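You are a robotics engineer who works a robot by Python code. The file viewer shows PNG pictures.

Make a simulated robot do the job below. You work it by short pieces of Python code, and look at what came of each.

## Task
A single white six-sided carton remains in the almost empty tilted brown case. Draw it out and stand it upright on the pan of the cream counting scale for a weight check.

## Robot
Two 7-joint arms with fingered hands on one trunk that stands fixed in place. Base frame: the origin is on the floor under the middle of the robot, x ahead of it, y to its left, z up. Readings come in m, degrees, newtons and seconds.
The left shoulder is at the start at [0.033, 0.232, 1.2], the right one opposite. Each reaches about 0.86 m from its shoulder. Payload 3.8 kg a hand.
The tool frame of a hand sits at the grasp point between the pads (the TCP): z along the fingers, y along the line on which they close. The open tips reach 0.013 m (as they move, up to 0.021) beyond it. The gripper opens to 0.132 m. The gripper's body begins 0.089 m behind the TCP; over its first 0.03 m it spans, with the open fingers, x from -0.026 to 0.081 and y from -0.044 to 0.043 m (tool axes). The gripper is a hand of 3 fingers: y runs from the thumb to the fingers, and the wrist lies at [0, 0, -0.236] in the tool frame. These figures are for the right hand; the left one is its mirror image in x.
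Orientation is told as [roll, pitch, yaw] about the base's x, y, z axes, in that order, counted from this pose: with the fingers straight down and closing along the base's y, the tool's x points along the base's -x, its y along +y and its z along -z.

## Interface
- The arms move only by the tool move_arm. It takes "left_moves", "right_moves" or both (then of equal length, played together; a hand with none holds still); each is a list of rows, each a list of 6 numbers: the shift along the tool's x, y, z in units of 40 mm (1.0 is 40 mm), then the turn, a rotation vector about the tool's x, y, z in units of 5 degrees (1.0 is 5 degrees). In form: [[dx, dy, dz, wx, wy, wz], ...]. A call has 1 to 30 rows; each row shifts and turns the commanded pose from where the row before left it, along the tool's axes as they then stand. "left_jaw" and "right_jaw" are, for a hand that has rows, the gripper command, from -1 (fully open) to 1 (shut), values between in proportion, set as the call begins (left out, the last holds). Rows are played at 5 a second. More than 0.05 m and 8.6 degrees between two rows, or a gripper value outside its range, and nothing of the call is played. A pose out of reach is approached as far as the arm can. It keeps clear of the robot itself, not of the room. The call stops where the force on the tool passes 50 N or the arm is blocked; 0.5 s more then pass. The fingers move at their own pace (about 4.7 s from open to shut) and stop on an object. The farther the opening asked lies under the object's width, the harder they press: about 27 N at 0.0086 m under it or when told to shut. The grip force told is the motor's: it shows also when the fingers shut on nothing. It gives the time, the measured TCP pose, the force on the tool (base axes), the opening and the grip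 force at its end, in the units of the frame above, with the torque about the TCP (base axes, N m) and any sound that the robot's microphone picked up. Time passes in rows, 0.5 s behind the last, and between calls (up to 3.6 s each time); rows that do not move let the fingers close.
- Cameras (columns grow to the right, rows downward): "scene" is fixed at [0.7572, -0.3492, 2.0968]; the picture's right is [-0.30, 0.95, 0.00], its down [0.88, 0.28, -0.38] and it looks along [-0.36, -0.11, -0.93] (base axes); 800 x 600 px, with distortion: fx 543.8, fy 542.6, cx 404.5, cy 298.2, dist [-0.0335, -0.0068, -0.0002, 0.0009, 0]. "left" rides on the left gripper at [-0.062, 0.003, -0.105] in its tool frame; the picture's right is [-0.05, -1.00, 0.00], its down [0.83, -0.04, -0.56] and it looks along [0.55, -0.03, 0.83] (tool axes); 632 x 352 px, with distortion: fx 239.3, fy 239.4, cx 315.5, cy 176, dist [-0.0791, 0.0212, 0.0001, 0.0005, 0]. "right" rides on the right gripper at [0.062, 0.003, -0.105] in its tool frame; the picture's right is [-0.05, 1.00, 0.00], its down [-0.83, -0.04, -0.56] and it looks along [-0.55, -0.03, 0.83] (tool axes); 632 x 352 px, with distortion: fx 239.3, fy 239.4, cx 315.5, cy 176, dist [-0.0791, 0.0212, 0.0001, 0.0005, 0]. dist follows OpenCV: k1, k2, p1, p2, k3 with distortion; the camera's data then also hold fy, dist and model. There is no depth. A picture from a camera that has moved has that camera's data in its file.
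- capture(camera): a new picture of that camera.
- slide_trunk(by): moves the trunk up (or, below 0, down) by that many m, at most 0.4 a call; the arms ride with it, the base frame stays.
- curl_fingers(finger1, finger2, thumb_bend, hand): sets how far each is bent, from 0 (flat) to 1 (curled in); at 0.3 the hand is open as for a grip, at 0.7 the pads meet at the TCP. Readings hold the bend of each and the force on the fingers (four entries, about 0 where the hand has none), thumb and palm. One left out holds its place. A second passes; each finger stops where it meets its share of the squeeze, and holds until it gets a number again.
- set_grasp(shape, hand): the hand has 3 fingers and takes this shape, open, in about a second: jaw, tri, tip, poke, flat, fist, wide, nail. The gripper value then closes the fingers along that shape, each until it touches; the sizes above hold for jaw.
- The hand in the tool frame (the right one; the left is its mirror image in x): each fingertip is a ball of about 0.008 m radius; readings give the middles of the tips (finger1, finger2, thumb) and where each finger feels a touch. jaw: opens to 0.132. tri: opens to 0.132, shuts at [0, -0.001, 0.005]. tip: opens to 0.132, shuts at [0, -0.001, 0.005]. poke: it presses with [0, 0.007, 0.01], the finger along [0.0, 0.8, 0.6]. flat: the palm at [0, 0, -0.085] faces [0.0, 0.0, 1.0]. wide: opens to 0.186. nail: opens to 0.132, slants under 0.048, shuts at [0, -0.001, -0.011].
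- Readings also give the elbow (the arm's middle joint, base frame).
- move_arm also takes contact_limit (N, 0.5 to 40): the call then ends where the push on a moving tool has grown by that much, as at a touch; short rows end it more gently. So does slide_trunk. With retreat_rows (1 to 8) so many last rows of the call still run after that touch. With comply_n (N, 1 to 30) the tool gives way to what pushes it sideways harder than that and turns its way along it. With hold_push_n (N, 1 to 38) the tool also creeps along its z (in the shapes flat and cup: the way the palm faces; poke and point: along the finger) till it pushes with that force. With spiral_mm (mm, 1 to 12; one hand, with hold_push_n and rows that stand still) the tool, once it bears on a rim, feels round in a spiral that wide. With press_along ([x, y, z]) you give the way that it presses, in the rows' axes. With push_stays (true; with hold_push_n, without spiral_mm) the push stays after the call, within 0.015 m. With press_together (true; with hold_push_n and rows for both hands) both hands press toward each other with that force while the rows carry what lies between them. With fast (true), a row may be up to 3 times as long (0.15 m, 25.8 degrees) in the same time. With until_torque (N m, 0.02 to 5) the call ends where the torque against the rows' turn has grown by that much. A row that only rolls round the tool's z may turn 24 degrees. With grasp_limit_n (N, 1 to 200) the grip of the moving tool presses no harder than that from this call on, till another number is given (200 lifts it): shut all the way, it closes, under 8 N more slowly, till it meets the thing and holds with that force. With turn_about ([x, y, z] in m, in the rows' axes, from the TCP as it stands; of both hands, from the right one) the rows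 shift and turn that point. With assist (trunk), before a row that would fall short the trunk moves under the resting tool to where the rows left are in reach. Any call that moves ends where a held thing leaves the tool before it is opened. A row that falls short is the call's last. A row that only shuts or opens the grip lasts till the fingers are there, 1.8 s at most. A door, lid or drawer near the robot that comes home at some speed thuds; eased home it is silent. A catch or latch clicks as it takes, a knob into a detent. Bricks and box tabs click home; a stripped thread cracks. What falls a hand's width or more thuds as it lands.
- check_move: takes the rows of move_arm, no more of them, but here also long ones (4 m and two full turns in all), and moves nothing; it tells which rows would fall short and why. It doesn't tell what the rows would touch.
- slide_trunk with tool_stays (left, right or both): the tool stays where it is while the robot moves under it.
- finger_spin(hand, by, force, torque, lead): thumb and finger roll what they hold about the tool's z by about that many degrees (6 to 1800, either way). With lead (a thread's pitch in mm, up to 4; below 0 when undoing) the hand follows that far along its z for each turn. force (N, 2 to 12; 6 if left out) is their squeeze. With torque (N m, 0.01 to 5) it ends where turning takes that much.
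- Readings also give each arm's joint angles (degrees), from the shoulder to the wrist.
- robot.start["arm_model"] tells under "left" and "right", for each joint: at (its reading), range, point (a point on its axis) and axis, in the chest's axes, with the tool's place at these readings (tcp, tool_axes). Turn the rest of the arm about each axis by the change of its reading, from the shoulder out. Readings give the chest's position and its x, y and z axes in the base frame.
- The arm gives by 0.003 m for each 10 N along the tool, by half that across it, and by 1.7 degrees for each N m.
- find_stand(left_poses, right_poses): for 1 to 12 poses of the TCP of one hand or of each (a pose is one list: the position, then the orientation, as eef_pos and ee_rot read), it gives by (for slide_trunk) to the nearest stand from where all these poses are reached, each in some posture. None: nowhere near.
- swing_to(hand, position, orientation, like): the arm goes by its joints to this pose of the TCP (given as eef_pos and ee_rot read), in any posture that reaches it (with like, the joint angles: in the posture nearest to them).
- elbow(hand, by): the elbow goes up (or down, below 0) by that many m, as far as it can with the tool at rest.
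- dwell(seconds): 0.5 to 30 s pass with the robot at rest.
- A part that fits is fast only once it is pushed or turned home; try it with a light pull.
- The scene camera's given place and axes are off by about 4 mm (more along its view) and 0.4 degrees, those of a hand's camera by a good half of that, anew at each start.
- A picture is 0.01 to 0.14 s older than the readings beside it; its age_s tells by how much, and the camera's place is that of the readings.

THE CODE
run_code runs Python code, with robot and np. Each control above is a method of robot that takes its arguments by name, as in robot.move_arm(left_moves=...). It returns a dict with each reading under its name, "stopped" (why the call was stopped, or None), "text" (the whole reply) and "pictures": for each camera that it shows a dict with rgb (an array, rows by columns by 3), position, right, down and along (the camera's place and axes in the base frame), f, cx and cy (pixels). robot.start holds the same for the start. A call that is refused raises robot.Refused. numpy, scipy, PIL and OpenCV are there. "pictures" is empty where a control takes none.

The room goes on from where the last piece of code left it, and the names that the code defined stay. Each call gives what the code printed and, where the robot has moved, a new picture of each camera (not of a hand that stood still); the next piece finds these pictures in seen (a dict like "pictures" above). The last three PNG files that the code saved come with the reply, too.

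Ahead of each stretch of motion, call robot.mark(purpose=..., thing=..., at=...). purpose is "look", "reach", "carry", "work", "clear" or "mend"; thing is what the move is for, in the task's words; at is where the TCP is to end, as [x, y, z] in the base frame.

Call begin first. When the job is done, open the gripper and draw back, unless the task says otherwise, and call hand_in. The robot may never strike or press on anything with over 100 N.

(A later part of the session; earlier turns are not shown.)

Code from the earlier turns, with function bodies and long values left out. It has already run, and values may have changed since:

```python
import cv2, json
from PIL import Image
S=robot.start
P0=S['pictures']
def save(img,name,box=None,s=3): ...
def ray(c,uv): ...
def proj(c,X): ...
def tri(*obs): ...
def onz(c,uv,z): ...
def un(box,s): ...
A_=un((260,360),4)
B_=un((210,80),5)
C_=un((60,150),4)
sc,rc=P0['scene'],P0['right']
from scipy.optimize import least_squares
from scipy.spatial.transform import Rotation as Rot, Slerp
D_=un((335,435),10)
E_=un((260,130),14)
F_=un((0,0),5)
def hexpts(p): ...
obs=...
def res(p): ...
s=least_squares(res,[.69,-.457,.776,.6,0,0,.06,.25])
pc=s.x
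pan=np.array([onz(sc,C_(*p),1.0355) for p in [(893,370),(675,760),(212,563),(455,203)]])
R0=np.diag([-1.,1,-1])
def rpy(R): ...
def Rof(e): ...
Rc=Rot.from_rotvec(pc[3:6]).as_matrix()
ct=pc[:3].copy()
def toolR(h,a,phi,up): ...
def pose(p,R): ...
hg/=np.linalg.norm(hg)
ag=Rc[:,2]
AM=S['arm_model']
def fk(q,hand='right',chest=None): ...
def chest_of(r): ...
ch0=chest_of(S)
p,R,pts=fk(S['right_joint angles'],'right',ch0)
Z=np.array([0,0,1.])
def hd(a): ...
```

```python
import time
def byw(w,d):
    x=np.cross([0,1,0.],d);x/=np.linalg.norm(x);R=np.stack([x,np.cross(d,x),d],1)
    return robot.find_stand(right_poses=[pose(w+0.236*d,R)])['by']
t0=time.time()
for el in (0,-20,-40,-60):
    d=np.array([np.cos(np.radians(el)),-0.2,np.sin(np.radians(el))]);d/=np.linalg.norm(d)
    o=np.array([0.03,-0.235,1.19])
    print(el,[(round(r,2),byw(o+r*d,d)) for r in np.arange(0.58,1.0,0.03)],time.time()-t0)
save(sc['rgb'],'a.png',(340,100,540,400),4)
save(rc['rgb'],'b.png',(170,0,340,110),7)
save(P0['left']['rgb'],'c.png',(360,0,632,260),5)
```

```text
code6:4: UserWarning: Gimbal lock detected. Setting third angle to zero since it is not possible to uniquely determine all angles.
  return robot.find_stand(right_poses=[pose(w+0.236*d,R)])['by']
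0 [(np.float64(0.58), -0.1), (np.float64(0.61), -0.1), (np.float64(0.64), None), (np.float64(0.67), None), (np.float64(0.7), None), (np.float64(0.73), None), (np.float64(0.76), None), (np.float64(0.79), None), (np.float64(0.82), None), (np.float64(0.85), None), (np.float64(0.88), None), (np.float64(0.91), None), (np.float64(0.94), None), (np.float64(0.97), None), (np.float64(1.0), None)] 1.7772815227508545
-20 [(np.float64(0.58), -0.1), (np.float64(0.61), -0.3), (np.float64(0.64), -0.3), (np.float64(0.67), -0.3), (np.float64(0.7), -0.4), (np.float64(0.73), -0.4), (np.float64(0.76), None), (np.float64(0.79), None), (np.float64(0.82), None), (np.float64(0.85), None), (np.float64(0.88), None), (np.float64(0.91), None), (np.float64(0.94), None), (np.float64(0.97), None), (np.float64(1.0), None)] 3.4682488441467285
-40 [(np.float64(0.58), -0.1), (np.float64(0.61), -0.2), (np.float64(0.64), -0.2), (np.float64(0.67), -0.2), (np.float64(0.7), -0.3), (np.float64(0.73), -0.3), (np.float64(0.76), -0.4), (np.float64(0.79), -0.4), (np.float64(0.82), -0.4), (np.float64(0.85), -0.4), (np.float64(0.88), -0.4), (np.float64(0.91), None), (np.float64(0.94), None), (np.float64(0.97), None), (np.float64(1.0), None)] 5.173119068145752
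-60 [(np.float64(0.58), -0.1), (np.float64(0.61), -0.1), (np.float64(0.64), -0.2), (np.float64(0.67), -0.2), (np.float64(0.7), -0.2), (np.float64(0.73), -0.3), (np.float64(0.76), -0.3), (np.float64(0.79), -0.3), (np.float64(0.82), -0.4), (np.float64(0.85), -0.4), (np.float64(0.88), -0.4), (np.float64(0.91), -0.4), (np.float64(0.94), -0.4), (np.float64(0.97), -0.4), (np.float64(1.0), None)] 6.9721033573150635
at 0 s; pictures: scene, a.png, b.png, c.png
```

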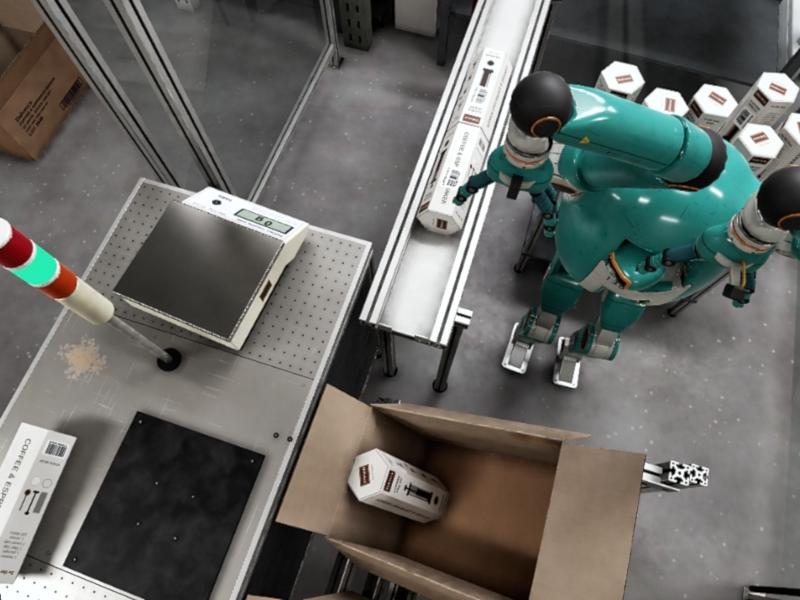

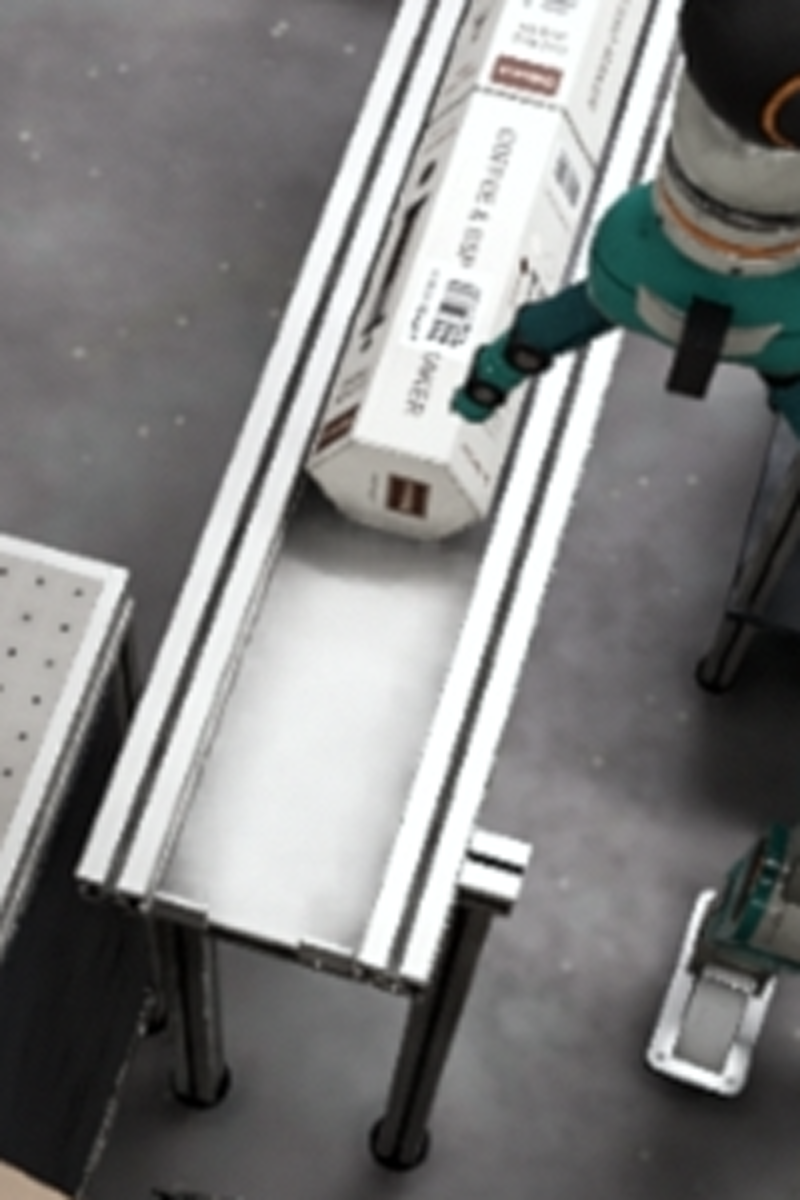

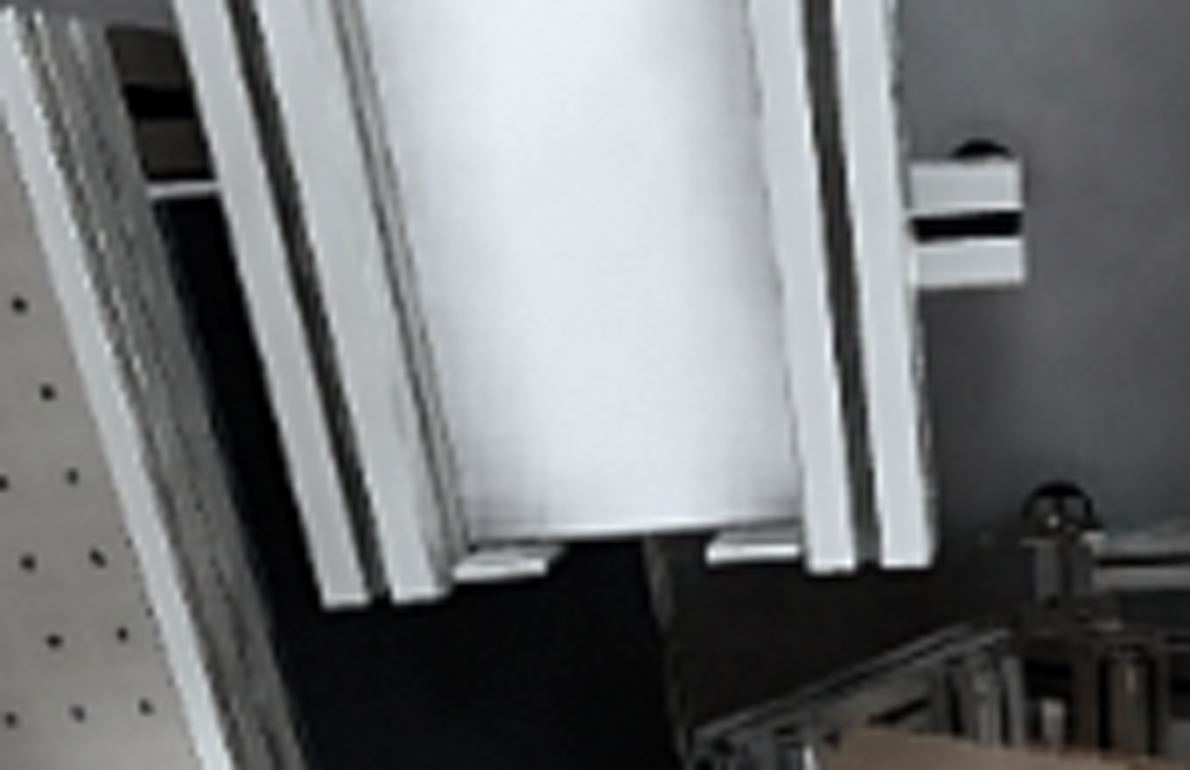

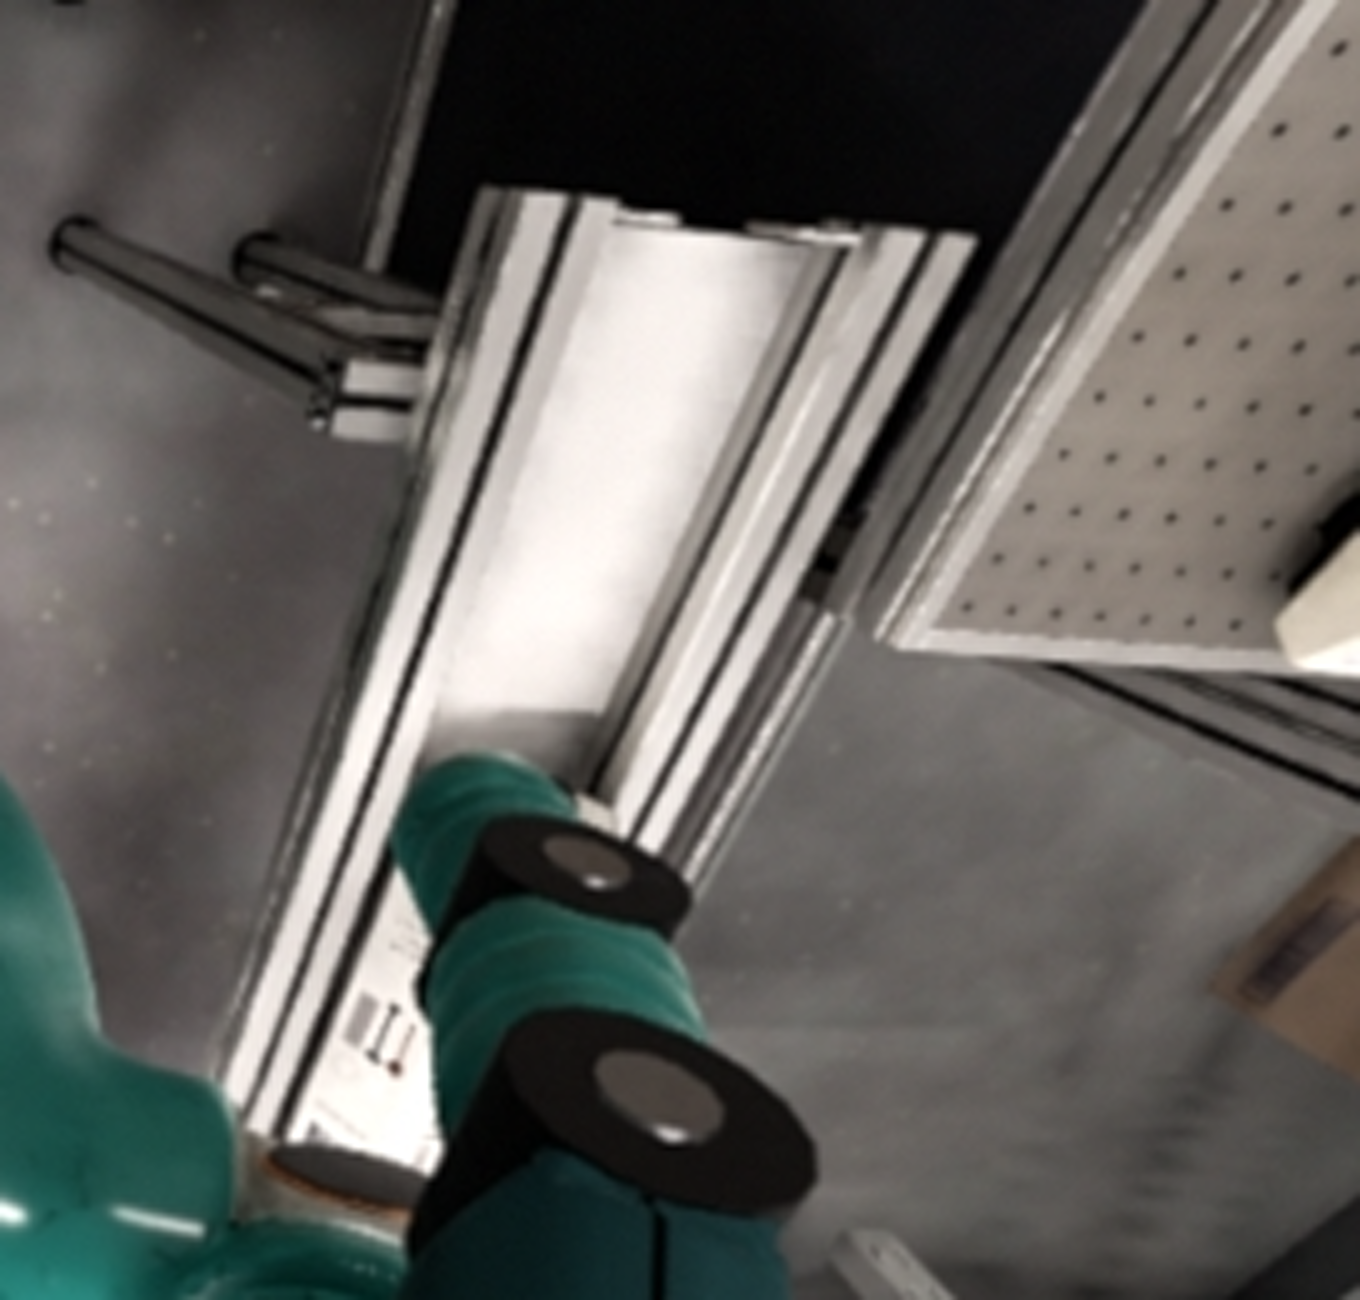

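```python
G_=un((340,100),4);H_=un((170,0),7);I_=un((360,0),5);lc=P0['left']
print('conv',tri((sc,G_(77,875)),(rc,H_(322,607)),(lc,I_(978,236))),tri((sc,G_(425,985)),(rc,H_(932,567)),(lc,I_(525,193))))
print('table',tri((sc,C_(1199,392)),(rc,F_(822,83)),(lc,I_(967,607))))
PHI,DD,SS=30,0.055,0.014
rng=np.array(AM['right']['range'])
def ik(p,R,q0,chest,fix3=None):
    def f(q):
        a,b,_=fk(q,'right',chest)
        e=[(a-p)*1000,np.degrees(Rot.from_matrix(b@R.T).as_rotvec())*5,(q-np.array(q0))*0.002]
        if fix3 is not None:e.append([(q[2]-fix3)*0.3])
        return np.concatenate(e)
    s=least_squares(f,np.clip(q0,rng[:,0]+.1,rng[:,1]-.1),bounds=(rng[:,0],rng[:,1]))
    return s.x,np.linalg.norm(s.fun[:6])
rimA,rimB=np.array([.5335,-.5078,.7476]),np.array([.5346,-.098,1.034])
def segd(a,b,c,d):
    P=a+(b-a)*np.linspace(0,1,60)[:,None];Q=c+(d-c)*np.linspace(0,1,120)[:,None]
    return np.linalg.norm(P[:,None]-Q[None],axis=2).min()
pg=ct-DD*ag-SS*hg
for up in (1,-1):
  Rg=toolR(hg,ag,PHI,up)
  for by in (0,-.06,-.12):
    ch=(ch0[0]+[0,0,by],ch0[1])
    for q3 in (-90,-45,0,45,100,140):
        q,e=ik(pg,Rg,[70,20,q3,40,-q3+120 if q3>50 else -q3,50 if q3>50 else -50,0],ch,q3);pts=fk(q,'right',ch)[2]
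        print(up,by,q.round(0),round(e,1),'elbow',pts[3].round(2),'rim',round(segd(pts[4],pts[5],rimA,rimB),3))
```

```text
conv (array([ 0.3562, -0.5937,  0.8463]), [0.0017, 0.0017, 0.001]) (array([ 0.3569, -0.37  ,  0.8401]), [0.002, 0.0018, 0.0021])
table (array([ 0.1952, -0.6444,  0.8976]), [0.0022, 0.002, 0.0007])
1 0 [  75.   41.  -90.   38.   65.  -43. -167.] 0.0 elbow [ 0.32 -0.36  1.08] rim 0.074
1 0 [  66.   40.  -63.   40.   46.  -50. -172.] 3.0 elbow [ 0.3  -0.37  1.05] rim 0.07
1 0 [ 57.  23.   0.  37.   0. -58. 163.] 0.0 elbow [ 0.29 -0.31  0.99] rim 0.06
1 0 [ 62.  10.  45.  38. -34. -54. 145.] 0.0 elbow [ 0.3  -0.26  0.99] rim 0.052
1 0 [ 78.   5. 100.  38. 104.  39. -49.] 0.0 elbow [ 0.33 -0.22  1.04] rim 0.056
1 0 [ 88.  11. 140.  38.  64.  25. -46.] 0.0 elbow [ 0.35 -0.23  1.09] rim 0.068
1 -0.06 [  80.   49.  -90.   52.   64.  -49. -163.] 0.0 elbow [ 0.32 -0.39  1.06] rim 0.074
1 -0.06 [  67.   46.  -58.   52.   44.  -60. -172.] 1.4 elbow [ 0.3  -0.4   1.01] rim 0.07
1 -0.06 [ 56.  25.   0.  51.   2. -70. 161.] 0.0 elbow [ 0.28 -0.33  0.93] rim 0.053
1 -0.06 [ 63.   7.  45.  51. -33. -65. 139.] 0.0 elbow [ 0.3  -0.24  0.93] rim 0.04
1 -0.06 [ 84.   0. 100.  52. 109.  45. -59.] 0.0 elbow [ 0.34 -0.19  1.  ] rim 0.045
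1 -0.06 [ 98.   9. 140.  51.  73.  27. -60.] 0.0 elbow [ 0.36 -0.2   1.08] rim 0.064
1 -0.12 [  85.   55.  -90.   60.   66.  -55. -164.] 0.0 elbow [ 0.31 -0.41  1.04] rim 0.074
1 -0.12 [  70.   52.  -58.   60.   47.  -67. -172.] 1.3 elbow [ 0.3  -0.42  0.98] rim 0.069
1 -0.12 [ 57.  28.   0.  59.   5. -80. 160.] 0.0 elbow [ 0.29 -0.34  0.88] rim 0.047
1 -0.12 [ 66.   6.  45.  59. -33. -73. 135.] 0.0 elbow [ 0.31 -0.23  0.88] rim 0.03
1 -0.12 [ 90.  -2. 100.  60. 109.  51. -64.] 0.0 elbow [ 0.34 -0.17  0.97] rim 0.036
1 -0.12 [106.   8. 140.  59.  75.  30. -65.] 0.0 elbow [ 0.36 -0.19  1.06] rim 0.06
-1 0 [ 75.  41. -90.  38.  65. -43.  13.] 0.0 elbow [ 0.32 -0.36  1.08] rim 0.074
-1 0 [ 62.  36. -45.  38.  34. -54.   0.] 0.0 elbow [ 0.3  -0.36  1.03] rim 0.069
-1 0 [ 57.  23.  -0.  37.   0. -58. -17.] 0.0 elbow [ 0.29 -0.31  0.99] rim 0.06
-1 0 [ 62.  10.  45.  38. -34. -54. -35.] 0.0 elbow [ 0.3  -0.26  0.99] rim 0.052
-1 0 [ 78.   5. 100.  38. -76. -39. -49.] 0.0 elbow [ 0.33 -0.22  1.04] rim 0.056
-1 0 [  88.   11.  140.   38. -116.  -25.  -47.] 0.0 elbow [ 0.35 -0.23  1.09] rim 0.068
-1 -0.06 [ 80.  49. -90.  52.  64. -49.  17.] 0.0 elbow [ 0.32 -0.39  1.06] rim 0.074
-1 -0.06 [ 63.  43. -45.  51.  36. -63.   3.] 0.0 elbow [ 0.29 -0.39  0.99] rim 0.068
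-1 -0.06 [ 56.  25.  -0.  51.   2. -70. -19.] 0.0 elbow [ 0.28 -0.33  0.93] rim 0.053
-1 -0.06 [ 63.   7.  45.  51. -33. -65. -41.] 0.0 elbow [ 0.3  -0.24  0.93] rim 0.04
-1 -0.06 [ 84.   0. 100.  52. -71. -45. -59.] 0.0 elbow [ 0.34 -0.19  1.  ] rim 0.045
-1 -0.06 [  98.    9.  140.   51. -106.  -27.  -60.] 0.0 elbow [ 0.36 -0.2   1.08] rim 0.064
-1 -0.12 [ 85.  55. -90.  60.  66. -55.  16.] 0.0 elbow [ 0.31 -0.41  1.04] rim 0.074
-1 -0.12 [ 66.  48. -45.  59.  40. -71.   3.] 0.0 elbow [ 0.29 -0.41  0.95] rim 0.066
-1 -0.12 [ 57.  28.  -0.  59.   5. -80. -20.] 0.0 elbow [ 0.29 -0.34  0.88] rim 0.047
-1 -0.12 [ 66.   6.  45.  59. -33. -73. -45.] 0.0 elbow [ 0.31 -0.23  0.88] rim 0.03
-1 -0.12 [ 90.  -2. 100.  60. -71. -51. -64.] 0.0 elbow [ 0.34 -0.17  0.97] rim 0.036
-1 -0.12 [ 106.    8.  140.   59. -105.  -30.  -65.] 0.0 elbow [ 0.36 -0.19  1.06] rim 0.06
at 0 s; pictures: none, as the robot has not moved
```

```python
def rows_of(p,R,poses):
    out=[]
    for p2,R2 in poses:
        out.append([float(v) for v in list(R.T@(p2-p)/0.04)+list(np.degrees(Rot.from_matrix(R.T@R2).as_rotvec())/5)]);p,R=p2,R2
    return out
def cur(r): return np.array(r['right_eef_pos']),Rof(r['right_ee_rot'])
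p0,Rs=cur(S)
for up in (1,-1):
    Rg=toolR(hg,ag,PHI,up);pre=pg-0.10*Rg[:,2]
    Rp=toolR(hd(-62),Z,PHI,up);pp=np.array([.392,-.897,1.0355+pc[7]-DD])-SS*hd(-62)
    path=[(pre,Rg),(pg,Rg),(pg+[0,0,.12],Rg),(np.array([.66,-.45,1.15]),Rp),(np.array([.58,-.6,1.31]),Rp),(pp+[0,0,.03],Rp),(pp,Rp)]
    r=robot.check_move(right_moves=rows_of(p0,Rs,path));print(up,r['text'])
    for q0 in ([75,41,-90,38,65,-43,13],[88,11,140,38,64,25,-46],[60,30,-30,38,20,-54,0]):
        q=np.array(q0,float);print('--')
        for p,R in path:
            q,e=ik(p,R,q,ch0,q0[2]);print(q.round(0),round(e,1))
```

```text
1 right hand would fall short: row 1, 2, 3, 4, 5 (row 1: the arm would meet the other arm; short by 0.341 m and 59.0 degrees; another posture of the arm reaches the last pose; with assist the robot looks for a place from which the rows are in reach)
right fingertips at the last pose, as now bent (base frame): [[0.324, -0.929, 1.267], [0.319, -0.918, 1.246], [0.453, -0.853, 1.257]]
--
[ 84.  23. -90.   2.  87. -56. 164.] 76.7
[ 75.  24. -90.   2.  87. -40. 165.] 13.9
[ 86.  28. -90.   2.  90. -55. 158.] 45.0
[109.  27. -90.   2.  53. -78. 156.] 70.3
[123.  48. -90.   2.  58. -77. 129.] 66.3
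[120.  84. -90.   2.  79. -57.  91.] 38.5
[115.  85. -90.   2.  84. -56.  91.] 47.6
--
[107.  -1. 140.  74.  95.  27. -80.] 0.0
[ 88.  11. 140.  38.  64.  25. -46.] 0.0
[106.   8. 140.  59.  75.  30. -65.] 0.0
[133.   3. 140.  73.   8.  29. -30.] 0.0
[151.  28. 140.  71.  -3.  30. -49.] 0.0
[169.  75. 140.  55. -29.  24. -72.] 0.0
[169.  76. 140.  59. -36.  19. -65.] 0.0
--
[ 48.  31. -11.  73.  11. -83. 172.] 0.5
[ 59.  30. -23.  37.  18. -57. 172.] 0.6
[ 59.  39. -21.  59.  23. -77. 172.] 0.4
[  79.   47.  -30.   73.    4. -107.  157.] 0.0
[  89.   71.  -30.   71.   21. -103.  141.] 0.0
[ 57. 110. -30.  54.  65. -62. 123.] 0.0
[ 40. 116. -30.  59.  76. -53. 130.] 0.0
-1 right hand would fall short: row 1, 2, 3, 4, 5 (row 1: the arm would meet the other arm; short by 0.389 m and 44.0 degrees; another posture of the arm reaches the last pose; with assist the robot looks for a place from which the rows are in reach)
right fingertips at the last pose, as now bent (base frame): [[0.45, -0.849, 1.246], [0.455, -0.86, 1.267], [0.32, -0.923, 1.257]]
--
[ 81.  58. -90.  74.  56. -58.  31.] 0.0
[ 75.  41. -90.  38.  65. -43.  13.] 0.0
[ 85.  55. -90.  60.  66. -55.  16.] 0.0
[108.  62. -90.  74.  48. -93.   5.] 0.0
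[122.  82. -90.  72.  52. -89. -20.] 0.0
[118. 110. -90.  56.  63. -61. -56.] 0.0
[111. 113. -90.  61.  64. -57. -51.] 0.0
--
[107.  -1. 140.  74.  95.  27. 100.] 0.0
[ 88.  11. 140.  38.  64.  25. 134.] 0.0
[106.   8. 140.  59.  75.  30. 115.] 0.0
[133.   3. 140.  73.   8.  29. 150.] 0.0
[151.  28. 140.  71.  -3.  29. 131.] 0.0
[169.  75. 140.  55. -29.  24. 109.] 0.0
[169.  76. 140.  59. -36.  19. 115.] 0.0
--
[ 52.  43. -30.  73.  25. -79.   5.] 0.0
[ 60.  32. -30.  38.  23. -56.  -5.] 0.0
[ 61.  42. -30.  59.  29. -75.  -4.] 0.0
[  79.   47.  -30.   73.    4. -107.  -23.] 0.0
[  89.   71.  -30.   71.   21. -103.  -39.] 0.0
[ 57. 110. -30.  54.  65. -62. -57.] 0.0
[ 40. 116. -30.  59.  76. -53. -49.] 0.0
at 0 s; pictures: scene
```

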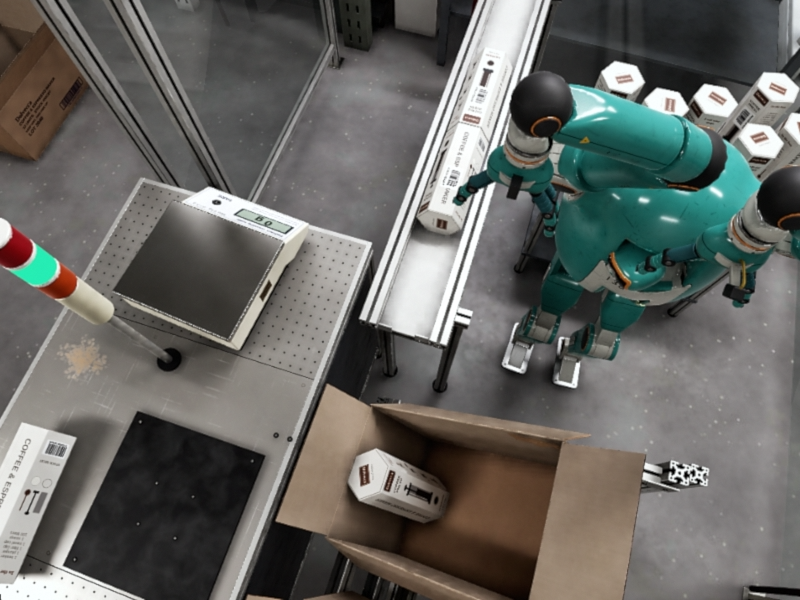

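```python
def bez(P,t):
    P=[np.array(p,float) for p in P]
    while len(P)>1:P=[a+(b-a)*t for a,b in zip(P[:-1],P[1:])]
    return P[0]
def slerp(A,B,t): return A@Rot.from_rotvec(Rot.from_matrix(A.T@B).as_rotvec()*t).as_matrix()
for up in (1,-1):
    Rg=toolR(hg,ag,PHI,up);pre=pg-0.10*Rg[:,2]
    Rp=toolR(hd(-62),Z,PHI,up)
    for mid in ([.40,-.48,1.25],[.35,-.58,1.2],[.33,-.5,1.05],[.33,-.68,1.15]):
        path=[(bez([p0,mid,pre],t),slerp(Rs,Rg,t)) for t in np.linspace(0,1,13)[1:]]+[(pg,Rg),(pg+[0,0,.12],Rg),(np.array([.66,-.45,1.15]),Rp),(np.array([.58,-.6,1.31]),Rp),(pp+[0,0,.03],Rp),(pp,Rp)]
        r=robot.check_move(right_moves=rows_of(p0,Rs,path));print(up,mid,r['text'].split('\n')[0])
q0=np.array(S['right_joint angles'])
for q1 in ([52,43,-30,73,25,-79,5],[52,43,-30,73,-155,79,-172],[55,15,20,73,160,80,-35],[65,0,60,73,135,70,-60]):
    print(q1)
    for t in np.linspace(0,1,7):
        a,b,pts=fk(q0+(np.array(q1)-q0)*t,'right',ch0);print(a.round(2),pts[3].round(2),pts[5].round(2))
```

```text
1 [0.4, -0.48, 1.25] right hand would fall short: row 9, 10, 11, 12, 13, 14, 15, 16 (row 9: the arm would meet the other arm; short by 0.064 m and 9.0 degrees; another posture of the arm reaches the last pose; with assist the robot looks for a place from which the rows are in reach)
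1 [0.35, -0.58, 1.2] right hand would fall short: row 9, 10, 11, 12, 13, 14, 15, 16 (row 9: the arm would meet the other arm; short by 0.026 m and 4.0 degrees; another posture of the arm reaches the last pose; with assist the robot looks for a place from which the rows are in reach)
1 [0.33, -0.5, 1.05] right hand would fall short: row 8, 9, 10, 11, 12, 13, 14, 15, 16 (row 8: the arm would meet the other arm; short by 0.051 m and 9.0 degrees; another posture of the arm reaches the last pose; with assist the robot looks for a place from which the rows are in reach)
1 [0.33, -0.68, 1.15] every row is in reach
-1 [0.4, -0.48, 1.25] right hand would fall short: row 9, 10, 11, 12, 13, 14, 15, 16 (row 9: the arm would meet the other arm; short by 0.009 m and 1.0 degrees; another posture of the arm reaches the last pose; with assist the robot looks for a place from which the rows are in reach)
-1 [0.35, -0.58, 1.2] right hand would fall short: row 10, 11, 12, 13, 14, 15, 16 (row 10: the arm would meet the other arm; short by 0.04 m and 3.0 degrees; another posture of the arm reaches the last pose; with assist the robot looks for a place from which the rows are in reach)
-1 [0.33, -0.5, 1.05] right hand would fall short: row 9, 10, 11, 12, 13, 14, 15, 16 (row 9: the arm would meet the other arm; short by 0.047 m and 5.0 degrees; another posture of the arm reaches the last pose; with assist the robot looks for a place from which the rows are in reach)
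-1 [0.33, -0.68, 1.15] every row is in reach
[52, 43, -30, 73, 25, -79, 5]
[ 0.29 -0.33  1.37] [ 0.17 -0.1   1.46] [ 0.29 -0.33  1.61]
[ 0.26 -0.53  1.42] [ 0.26 -0.15  1.42] [ 0.3  -0.38  1.6 ]
[ 0.21 -0.59  1.6 ] [ 0.32 -0.2   1.35] [ 0.33 -0.38  1.58]
[ 0.34 -0.45  1.74] [ 0.35 -0.25  1.26] [ 0.4  -0.34  1.54]
[ 0.62 -0.28  1.63] [ 0.36 -0.3   1.17] [ 0.49 -0.31  1.44]
[ 0.79 -0.26  1.23] [ 0.32 -0.36  1.08] [ 0.56 -0.29  1.25]
[ 0.64 -0.39  0.82] [ 0.26 -0.41  1.01] [ 0.54 -0.31  1.02]
[52, 43, -30, 73, -155, 79, -172]
[ 0.29 -0.33  1.37] [ 0.17 -0.1   1.46] [ 0.29 -0.33  1.61]
[ 0.15 -0.42  1.42] [ 0.26 -0.15  1.42] [ 0.3  -0.38  1.6 ]
[ 0.1  -0.32  1.54] [ 0.32 -0.2   1.35] [ 0.33 -0.38  1.58]
[ 0.27 -0.15  1.58] [ 0.35 -0.25  1.26] [ 0.4  -0.35  1.54]
[ 0.54 -0.08  1.41] [ 0.36 -0.3   1.17] [ 0.49 -0.31  1.44]
[ 0.69 -0.19  1.09] [ 0.32 -0.36  1.08] [ 0.56 -0.29  1.25]
[ 0.64 -0.39  0.82] [ 0.26 -0.41  1.01] [ 0.54 -0.31  1.02]
[55, 15, 20, 73, 160, 80, -35]
[ 0.29 -0.33  1.37] [ 0.17 -0.1   1.46] [ 0.29 -0.33  1.61]
[ 0.38 -0.39  1.34] [ 0.26 -0.12  1.41] [ 0.34 -0.36  1.57]
[ 0.45 -0.45  1.31] [ 0.32 -0.15  1.33] [ 0.4  -0.36  1.53]
[ 0.53 -0.49  1.28] [ 0.35 -0.18  1.24] [ 0.46 -0.36  1.46]
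[ 0.61 -0.5   1.21] [ 0.36 -0.22  1.14] [ 0.51 -0.35  1.37]
[ 0.67 -0.48  1.09] [ 0.33 -0.25  1.05] [ 0.55 -0.34  1.24]
[ 0.68 -0.43  0.91] [ 0.28 -0.29  0.97] [ 0.55 -0.33  1.08]
[65, 0, 60, 73, 135, 70, -60]
[ 0.29 -0.33  1.37] [ 0.17 -0.1   1.46] [ 0.29 -0.33  1.61]
[ 0.38 -0.37  1.32] [ 0.25 -0.11  1.41] [ 0.37 -0.34  1.56]
[ 0.47 -0.41  1.26] [ 0.31 -0.12  1.33] [ 0.44 -0.34  1.49]
[ 0.54 -0.45  1.19] [ 0.34 -0.14  1.25] [ 0.49 -0.35  1.4 ]
[ 0.6  -0.48  1.1 ] [ 0.35 -0.16  1.16] [ 0.53 -0.36  1.29]
[ 0.63 -0.49  0.98] [ 0.34 -0.19  1.07] [ 0.55 -0.37  1.17]
[ 0.63 -0.48  0.86] [ 0.3  -0.21  0.99] [ 0.53 -0.38  1.05]
at 0 s; pictures: scene
```

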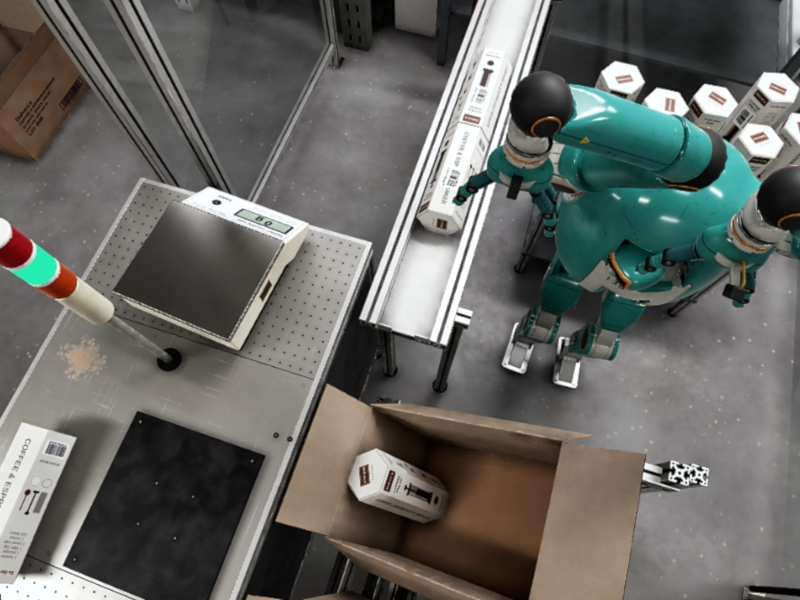

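```python
Rg=toolR(hg,ag,PHI,1);pre=pg-0.11*Rg[:,2];Rp=toolR(hd(-62),Z,PHI,1)
tail=[(pg,Rg),(pg+[0,0,.12],Rg),(np.array([.66,-.45,1.15]),Rp),(np.array([.58,-.6,1.31]),Rp),(pp+[0,0,.03],Rp),(pp,Rp)]
def ease(n):
    t=np.linspace(0,1,n+1)[1:];return 0.3*t+0.7*(t*t*(3-2*t))
print(pre,np.linalg.norm(pre-p0))
for mid in ([.33,-.68,1.15],[.45,-.6,1.15],[.45,-.66,1.15],[.55,-.6,1.2],[.55,-.66,1.2],[.6,-.55,1.3],[.6,-.62,1.3],[.55,-.62,1.1],[.55,-.7,1.15]):
    path=[(bez([p0,mid,pre],t),slerp(Rs,Rg,t)) for t in ease(24)]
    PP=np.array([p0]+[p for p,_ in path])
    r=robot.check_move(right_moves=rows_of(p0,Rs,path+tail));print(mid,np.linalg.norm(np.diff(PP,axis=0),axis=1).sum().round(3),r['text'].split('\n')[0][:150])
pl,Rl=np.array(S['left_eef_pos']),Rof(S['left_ee_rot'])
for dl in ([0,.08,0],[0,.12,0],[0,.16,0],[0,.12,-.02]):
    path=[(bez([p0,(p0+pre)/2+[.03,0,.03],pre],t),slerp(Rs,Rg,t)) for t in ease(24)]
    lp=[(pl+np.array(dl)*t,Rl) for t in list(ease(8))+[1]*22]
    r=robot.check_move(right_moves=rows_of(p0,Rs,path+tail),left_moves=rows_of(pl,Rl,lp));print(dl,r['text'][:330])
```

```text
[ 0.6376 -0.3815  0.829 ] 0.6500973742579196
[0.33, -0.68, 1.15] 0.757 every row is in reach
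[0.45, -0.6, 1.15] 0.708 right hand would fall short: row 16, 17, 18, 19, 20, 21, 22, 23, 24, 25, 26, 27, 28 (row 16: the arm would meet the other arm; short by 0.004 m and 1.
[0.45, -0.66, 1.15] 0.736 every row is in reach
[0.55, -0.6, 1.2] 0.721 every row is in reach
[0.55, -0.66, 1.2] 0.749 every row is in reach
[0.6, -0.55, 1.3] 0.734 right hand would fall short: row 17, 18, 19, 20, 21, 22, 23, 24, 25, 26, 27, 28 (row 17: the arm would meet the other arm; short by 0.03 m and 4.0 deg
[0.6, -0.62, 1.3] 0.761 every row is in reach
[0.55, -0.62, 1.1] 0.719 every row is in reach
[0.55, -0.7, 1.15] 0.763 every row is in reach
[0, 0.08, 0] right hand would fall short: row 15, 16, 17, 18, 19, 20, 21, 22, 23, 24, 25, 26, 27 (row 15: the arm would meet the other arm; short by 0.015 m and 3.0 degrees; another posture of the arm reaches the last pose; with assist the robot looks for a place from which the rows are in reach)
left fingertips at the last pose, as now bent
[0, 0.12, 0] every row is in reach
left fingertips at the last pose, as now bent (base frame): [[0.315, 0.165, 1.343], [0.291, 0.165, 1.343], [0.303, 0.016, 1.345]]
right fingertips at the last pose, as now bent (base frame): [[0.324, -0.929, 1.267], [0.319, -0.918, 1.246], [0.453, -0.853, 1.257]]
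[0, 0.16, 0] every row is in reach
left fingertips at the last pose, as now bent (base frame): [[0.315, 0.205, 1.343], [0.291, 0.205, 1.343], [0.304, 0.056, 1.345]]
right fingertips at the last pose, as now bent (base frame): [[0.324, -0.929, 1.267], [0.319, -0.918, 1.246], [0.453, -0.853, 1.257]]
[0, 0.12, -0.02] every row is in reach
left fingertips at the last pose, as now bent (base frame): [[0.315, 0.165, 1.323], [0.291, 0.165, 1.323], [0.303, 0.016, 1.325]]
right fingertips at the last pose, as now bent (base frame): [[0.324, -0.929, 1.267], [0.319, -0.918, 1.246], [0.453, -0.853, 1.257]]
at 0 s; pictures: scene
```

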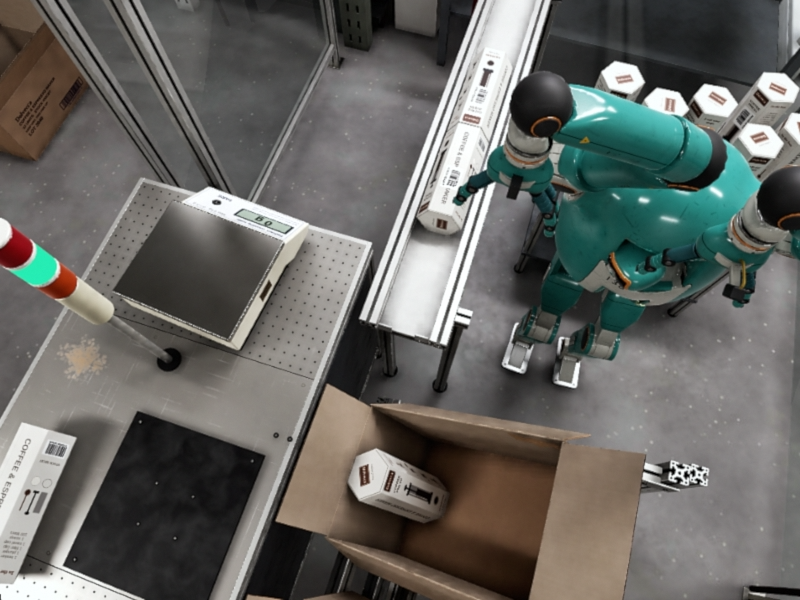

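```python
path=[(bez([p0,[.55,-.64,1.17],pre],t),slerp(Rs,Rg,t)) for t in ease(24)]
HP=np.array([[x,y,z] for x in (-.022,.022) for y,z in [(.083,.013),(.083,-.017),(.07,-.05),(.046,-.09),(.046,-.138),(-.083,.013),(-.07,-.05),(-.046,-.138)]]+[[.081,0,-.09],[0,.035,-.236]])
RL=rimA+(rimB-rimA)*np.linspace(0,1,200)[:,None]
cl=[np.linalg.norm((p+HP@R.T)[:,None]-RL[None],axis=2).min() for p,R in path+[(pg,Rg)]];print(np.round(cl,3))
rows=rows_of(p0,Rs,path);print(np.linalg.norm(np.array(rows)[:,:3],axis=1).max()*.04,np.linalg.norm(np.array(rows)[:,3:],axis=1).max()*5)
c=robot.check_move(right_moves=rows_of(p0,Rs,path+tail));print(c['text'])
if min(cl)>0.02 and 'every row is in reach' in c['text']:
    robot.mark(purpose='reach',thing='white six-sided carton',at=[float(v) for v in pg])
    r=robot.move_arm(right_moves=rows,right_jaw=-1);print(r['text']);print(pre,rpy(Rg))
```

```text
[0.42  0.413 0.404 0.395 0.385 0.373 0.359 0.343 0.325 0.305 0.283 0.26
 0.234 0.207 0.179 0.151 0.122 0.093 0.066 0.042 0.025 0.017 0.017 0.016
 0.048]
0.036820700588985567 6.405576790322655
every row is in reach
right fingertips at the last pose, as now bent (base frame): [[0.324, -0.929, 1.267], [0.319, -0.918, 1.246], [0.453, -0.853, 1.257]]
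at 0 s; pictures: scene
```

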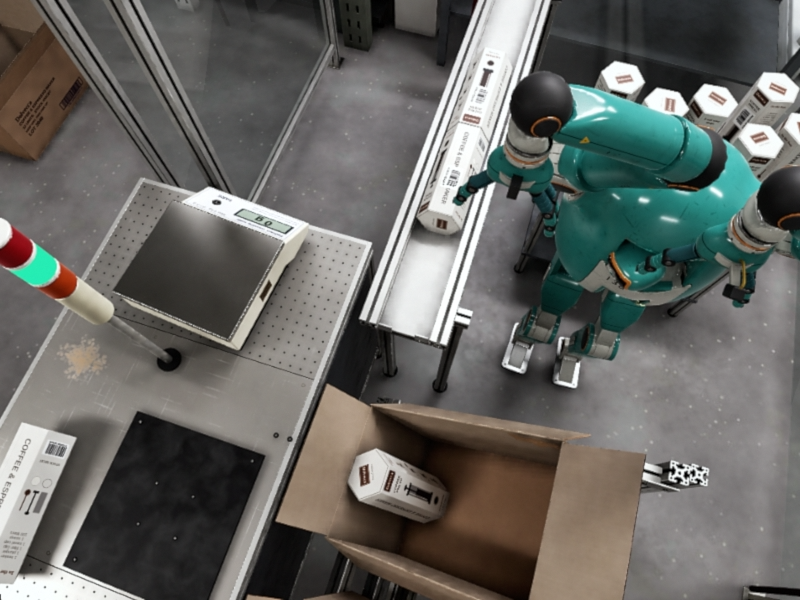

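```python
pre=pg-0.05*Rg[:,2]+0.07*ag
path=[(bez([p0,[.56,-.63,1.17],pre],t),slerp(Rs,Rg,t)) for t in ease(24)]
cl=[np.linalg.norm((p+HP@R.T)[:,None]-RL[None],axis=2).min() for p,R in path+[(pg,Rg)]];print(np.round(cl,3))
print([( (p+HP@R.T)[:,1].min().round(2),(p+HP@R.T)[:,2].min().round(2)) for p,R in path[14:]])
rows=rows_of(p0,Rs,path)
c=robot.check_move(right_moves=rows_of(p0,Rs,path+tail));print(c['text'])
if min(cl)>0.02 and 'every row is in reach' in c['text']:
    robot.mark(purpose='reach',thing='white six-sided carton',at=[float(v) for v in pg])
    r=robot.move_arm(right_moves=rows,right_jaw=-1);print(r['text']);print(pre,rpy(Rg))
```

```text
[0.42  0.412 0.403 0.394 0.383 0.371 0.357 0.341 0.324 0.305 0.285 0.263
 0.24  0.216 0.192 0.167 0.142 0.119 0.097 0.079 0.066 0.059 0.054 0.051
 0.048]
[(np.float64(-0.56), np.float64(1.0)), (np.float64(-0.55), np.float64(0.97)), (np.float64(-0.55), np.float64(0.94)), (np.float64(-0.54), np.float64(0.91)), (np.float64(-0.53), np.float64(0.88)), (np.float64(-0.52), np.float64(0.86)), (np.float64(-0.51), np.float64(0.83)), (np.float64(-0.51), np.float64(0.82)), (np.float64(-0.5), np.float64(0.8)), (np.float64(-0.5), np.float64(0.79))]
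every row is in reach
right fingertips at the last pose, as now bent (base frame): [[0.324, -0.929, 1.267], [0.318, -0.918, 1.246], [0.452, -0.853, 1.257]]
time_s: 5.3
left_eef_pos: [0.3026, -0.0296, 1.3477]
left_ee_rot: [-0.1, -0.1, 0.2]
left_force: [-0.1, 0.3, -0.2]
left_moment: [-0.04, 0.0, 0.03]
left_grip_width: 0.1321
left_grasp_force: 0.0
left_shape: jaw
left_bend: [0.3, 0.3, 0.3]
left_finger forces: [0.1, 0.1, 0.0, 0.0, 0.1, 0.0]
left_fingertips: [[-0.0127, 0.0742, 0.0051], [0.0126, 0.0741, 0.0045], [-0.0004, -0.0743, 0.0036]]
left_joint angles: [145.5, 36.0, -67.1, 71.9, -46.7, 115.1, -6.6]
left_elbow: [0.2493, 0.2273, 1.4363]
right_eef_pos: [0.6645, -0.4418, 0.8344]
right_ee_rot: [-19.1, 27.4, 106.0]
right_force: [0.9, -0.2, 0.1]
right_moment: [0.0, 0.02, 0.0]
right_grip_width: 0.1319
right_grasp_force: 0.1
right_shape: jaw
right_bend: [0.3, 0.3, 0.3]
right_finger forces: [0.0, 0.0, 0.1, 0.1, 0.0, 0.0]
right_fingertips: [[0.0115, 0.0739, 0.0045], [-0.0112, 0.0735, 0.0056], [-0.0005, -0.075, 0.0036]]
right_joint angles: [98.4, 3.5, 125.8, 63.2, 97.4, 36.9, -75.4]
right_elbow: [0.356, -0.1766, 1.1377]
right joints allow a turn about the tool's z of: [240.0, -100.0]
trunk travel left (down, up): [-0.467, 0.015]
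chest position: [-0.0043, 0.0004, 1.1722]
chest axes: [[0.9817, 0.0, -0.1904], [0.0, 1.0, 0.0], [0.1904, 0.0, 0.9817]]
[ 0.6636 -0.4414  0.836 ] [-19.1697  27.46   106.2246]
at 5 s; pictures: scene, right
```

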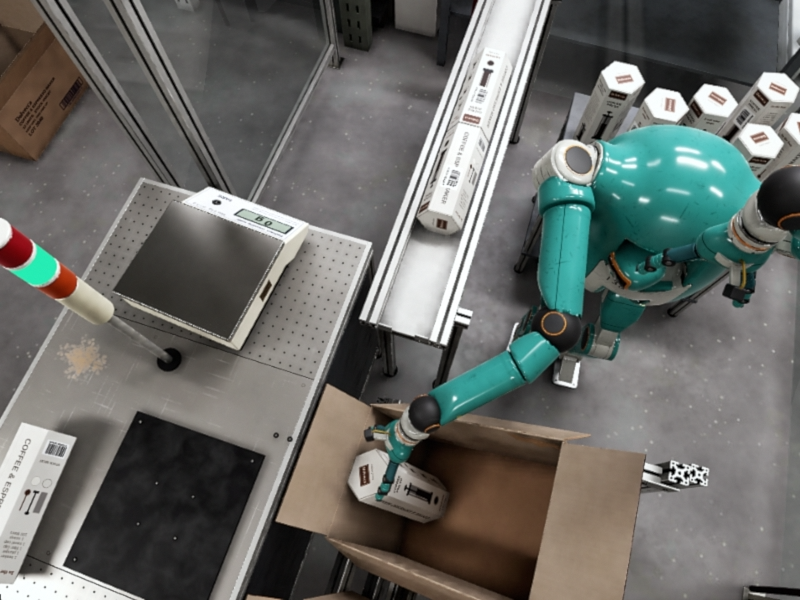

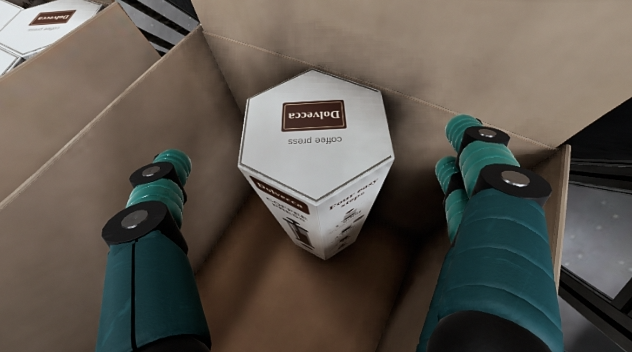

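```python
rc1=seen['right'];r1=r
def overlay(c,X,name,box,s):
    im=cv2.resize(np.ascontiguousarray(c['rgb'][box[1]:box[3],box[0]:box[2]]),None,fx=s,fy=s,interpolation=cv2.INTER_CUBIC)
    for u,v in proj(c,X):
        cv2.circle(im,(int((u-box[0]+.5)*s),int((v-box[1]+.5)*s)),3,(255,0,0),-1)
    Image.fromarray(im).save(name)
overlay(rc1,hexpts(pc),'a.png',(210,50,430,280),6)
print(proj(rc1,hexpts(pc)))
```

```text
[[380.6475  89.3282]
 [394.3945 153.4484]
 [319.6622 198.3032]
 [243.0633 160.7403]
 [251.4716  96.5019]
 [314.589   67.2222]
 [351.2041 204.2316]
 [354.3876 237.5062]
 [324.7023 256.8831]
 [293.6576 239.8761]
 [293.9628 206.6764]
 [321.8391 190.2287]]
at 5 s; pictures: a.png
```

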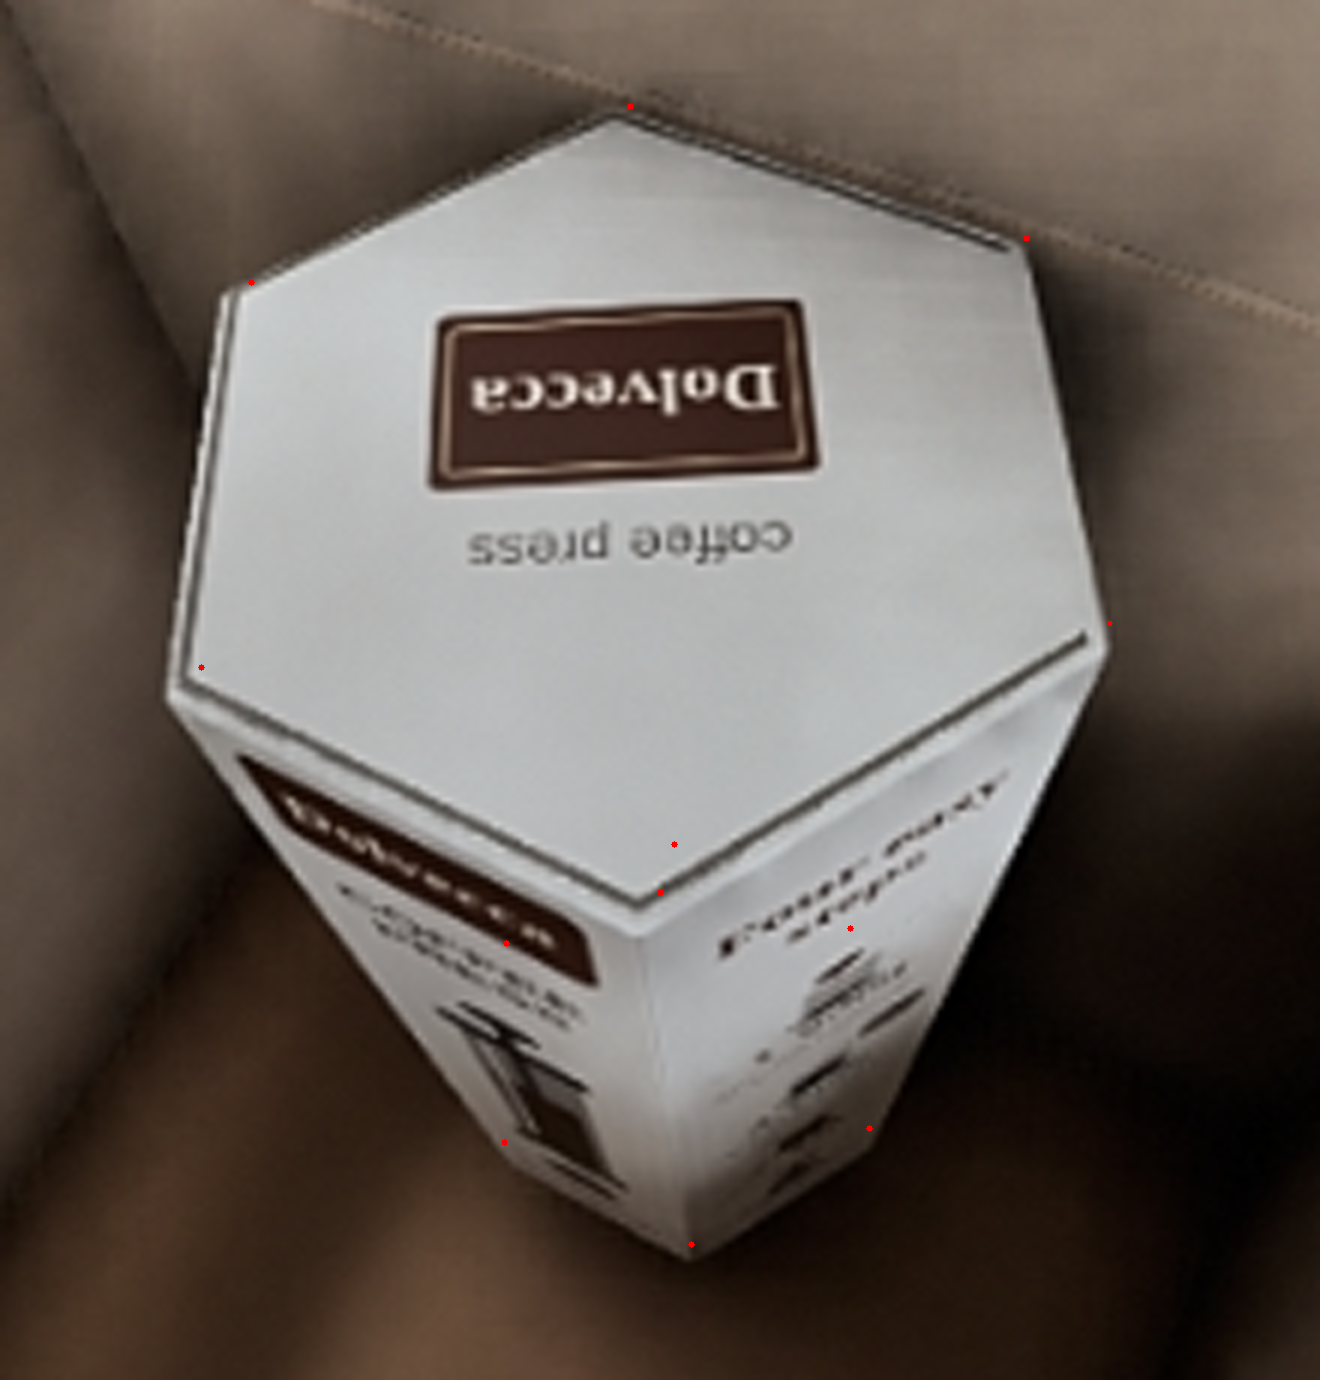

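```python
J_=un((210,50),6)
obs+= [(rc1,0,J_(1025,248)),(rc1,1,J_(1110,652)),(rc1,2,J_(638,935)),(rc1,3,J_(165,698)),(rc1,4,J_(224,294)),(rc1,5,J_(617,107)),(rc1,7,J_(873,1146)),(rc1,8,J_(690,1262)),(rc1,9,J_(503,1160))]
s=least_squares(res,pc);pc=s.x;print(pc,np.degrees(pc[3:6]),s.fun.round(1))
Rc=Rot.from_rotvec(pc[3:6]).as_matrix();ct=pc[:3].copy();hg=Rc@np.array([.5,-np.sqrt(.75),0]);ag=Rc[:,2]
pg=ct-DD*ag-SS*hg;Rg=toolR(hg,ag,PHI,1);print(pg,rpy(Rg))
for q3 in (100,125):
    q,e=ik(pg,Rg,r1['right_joint angles'],chest_of(r1),q3);pts=fk(q,'right',chest_of(r1))[2];print(q.round(0),e,segd(pts[4],pts[5],rimA,rimB))
print(((pg+np.array(r1['right_fingertips'])@Rg.T)-ct)@Rc)
```

```text
[ 0.6917 -0.4564  0.7807  0.6086 -0.0001 -0.0005  0.062   0.2767] [34.873  -0.0076 -0.0305] [ 0.4 -0.   1.6  0.3  1.8 -0.8  1.5  0.5  1.6 -0.   0.8 -0.   1.  -0.5
  1.1 -0.9  0.9 -0.3 -0.7 -0.9 -0.3  0.1 -0.2  0.3  0.1  1.2  0.1  0.9
  0.1  0.8  0.3  0.8  0.2 -0.4  0.  -0.5  0.3 -0.4  0.2 -0.7  0.1 -0.4
 -0.   0.3 -0.3 -0.8 -0.3 -0.2 -0.9 -0.8]
[ 0.6847 -0.415   0.7425] [-18.8133  27.5756 106.3521]
[ 78.   4. 100.  40. 104.  39. -50.] 0.00014196494877526838 0.058472508626970836
[ 86.   7. 125.  40.  82.  30. -51.] 0.00025341411498294367 0.06594811266163637
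[[-0.0662 -0.0332 -0.0473]
 [-0.071  -0.024  -0.0675]
 [ 0.0594  0.0471 -0.0572]]
at 5 s; pictures: none, as the robot has not moved
```

```python
cmd=(pre,path[-1][1])
path=[(bez([pre,pg-0.02*Rg[:,2]+0.025*ag,pg],t),slerp(cmd[1],Rg,t)) for t in ease(7)]
robot.mark(purpose='reach',thing='white six-sided carton',at=[float(v) for v in pg])
r=robot.move_arm(right_moves=rows_of(*cmd,path));cmd=path[-1]
def show(r): print('stopped:',r['stopped'],'\n'+'\n'.join(l for l in r['text'].split('\n') if not l.startswith('left')))
show(r)
```

```text
stopped: None 
time_s: 7.3
right_eef_pos: [0.6831, -0.416, 0.7401]
right_ee_rot: [-18.5, 27.4, 106.2]
right_force: [0.4, -0.1, -0.4]
right_moment: [0.02, -0.01, -0.03]
right_grip_width: 0.1319
right_grasp_force: 0.1
right_shape: jaw
right_bend: [0.3, 0.3, 0.3]
right_finger forces: [0.0, 0.1, 0.0, 0.0, 0.0, 0.0]
right_fingertips: [[0.0115, 0.0739, 0.0045], [-0.0112, 0.0735, 0.0056], [-0.0005, -0.075, 0.0036]]
right_joint angles: [83.7, 6.0, 118.7, 39.3, 87.4, 32.9, -50.5]
right_elbow: [0.3363, -0.2162, 1.0627]
right joints allow a turn about the tool's z of: [220.0, -120.0]
trunk travel left (down, up): [-0.467, 0.015]
chest position: [-0.0043, 0.0003, 1.1722]
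chest axes: [[0.9817, 0.0, -0.1905], [0.0, 1.0, 0.0001], [0.1905, -0.0001, 0.9817]]
at 7 s; pictures: scene, right
```

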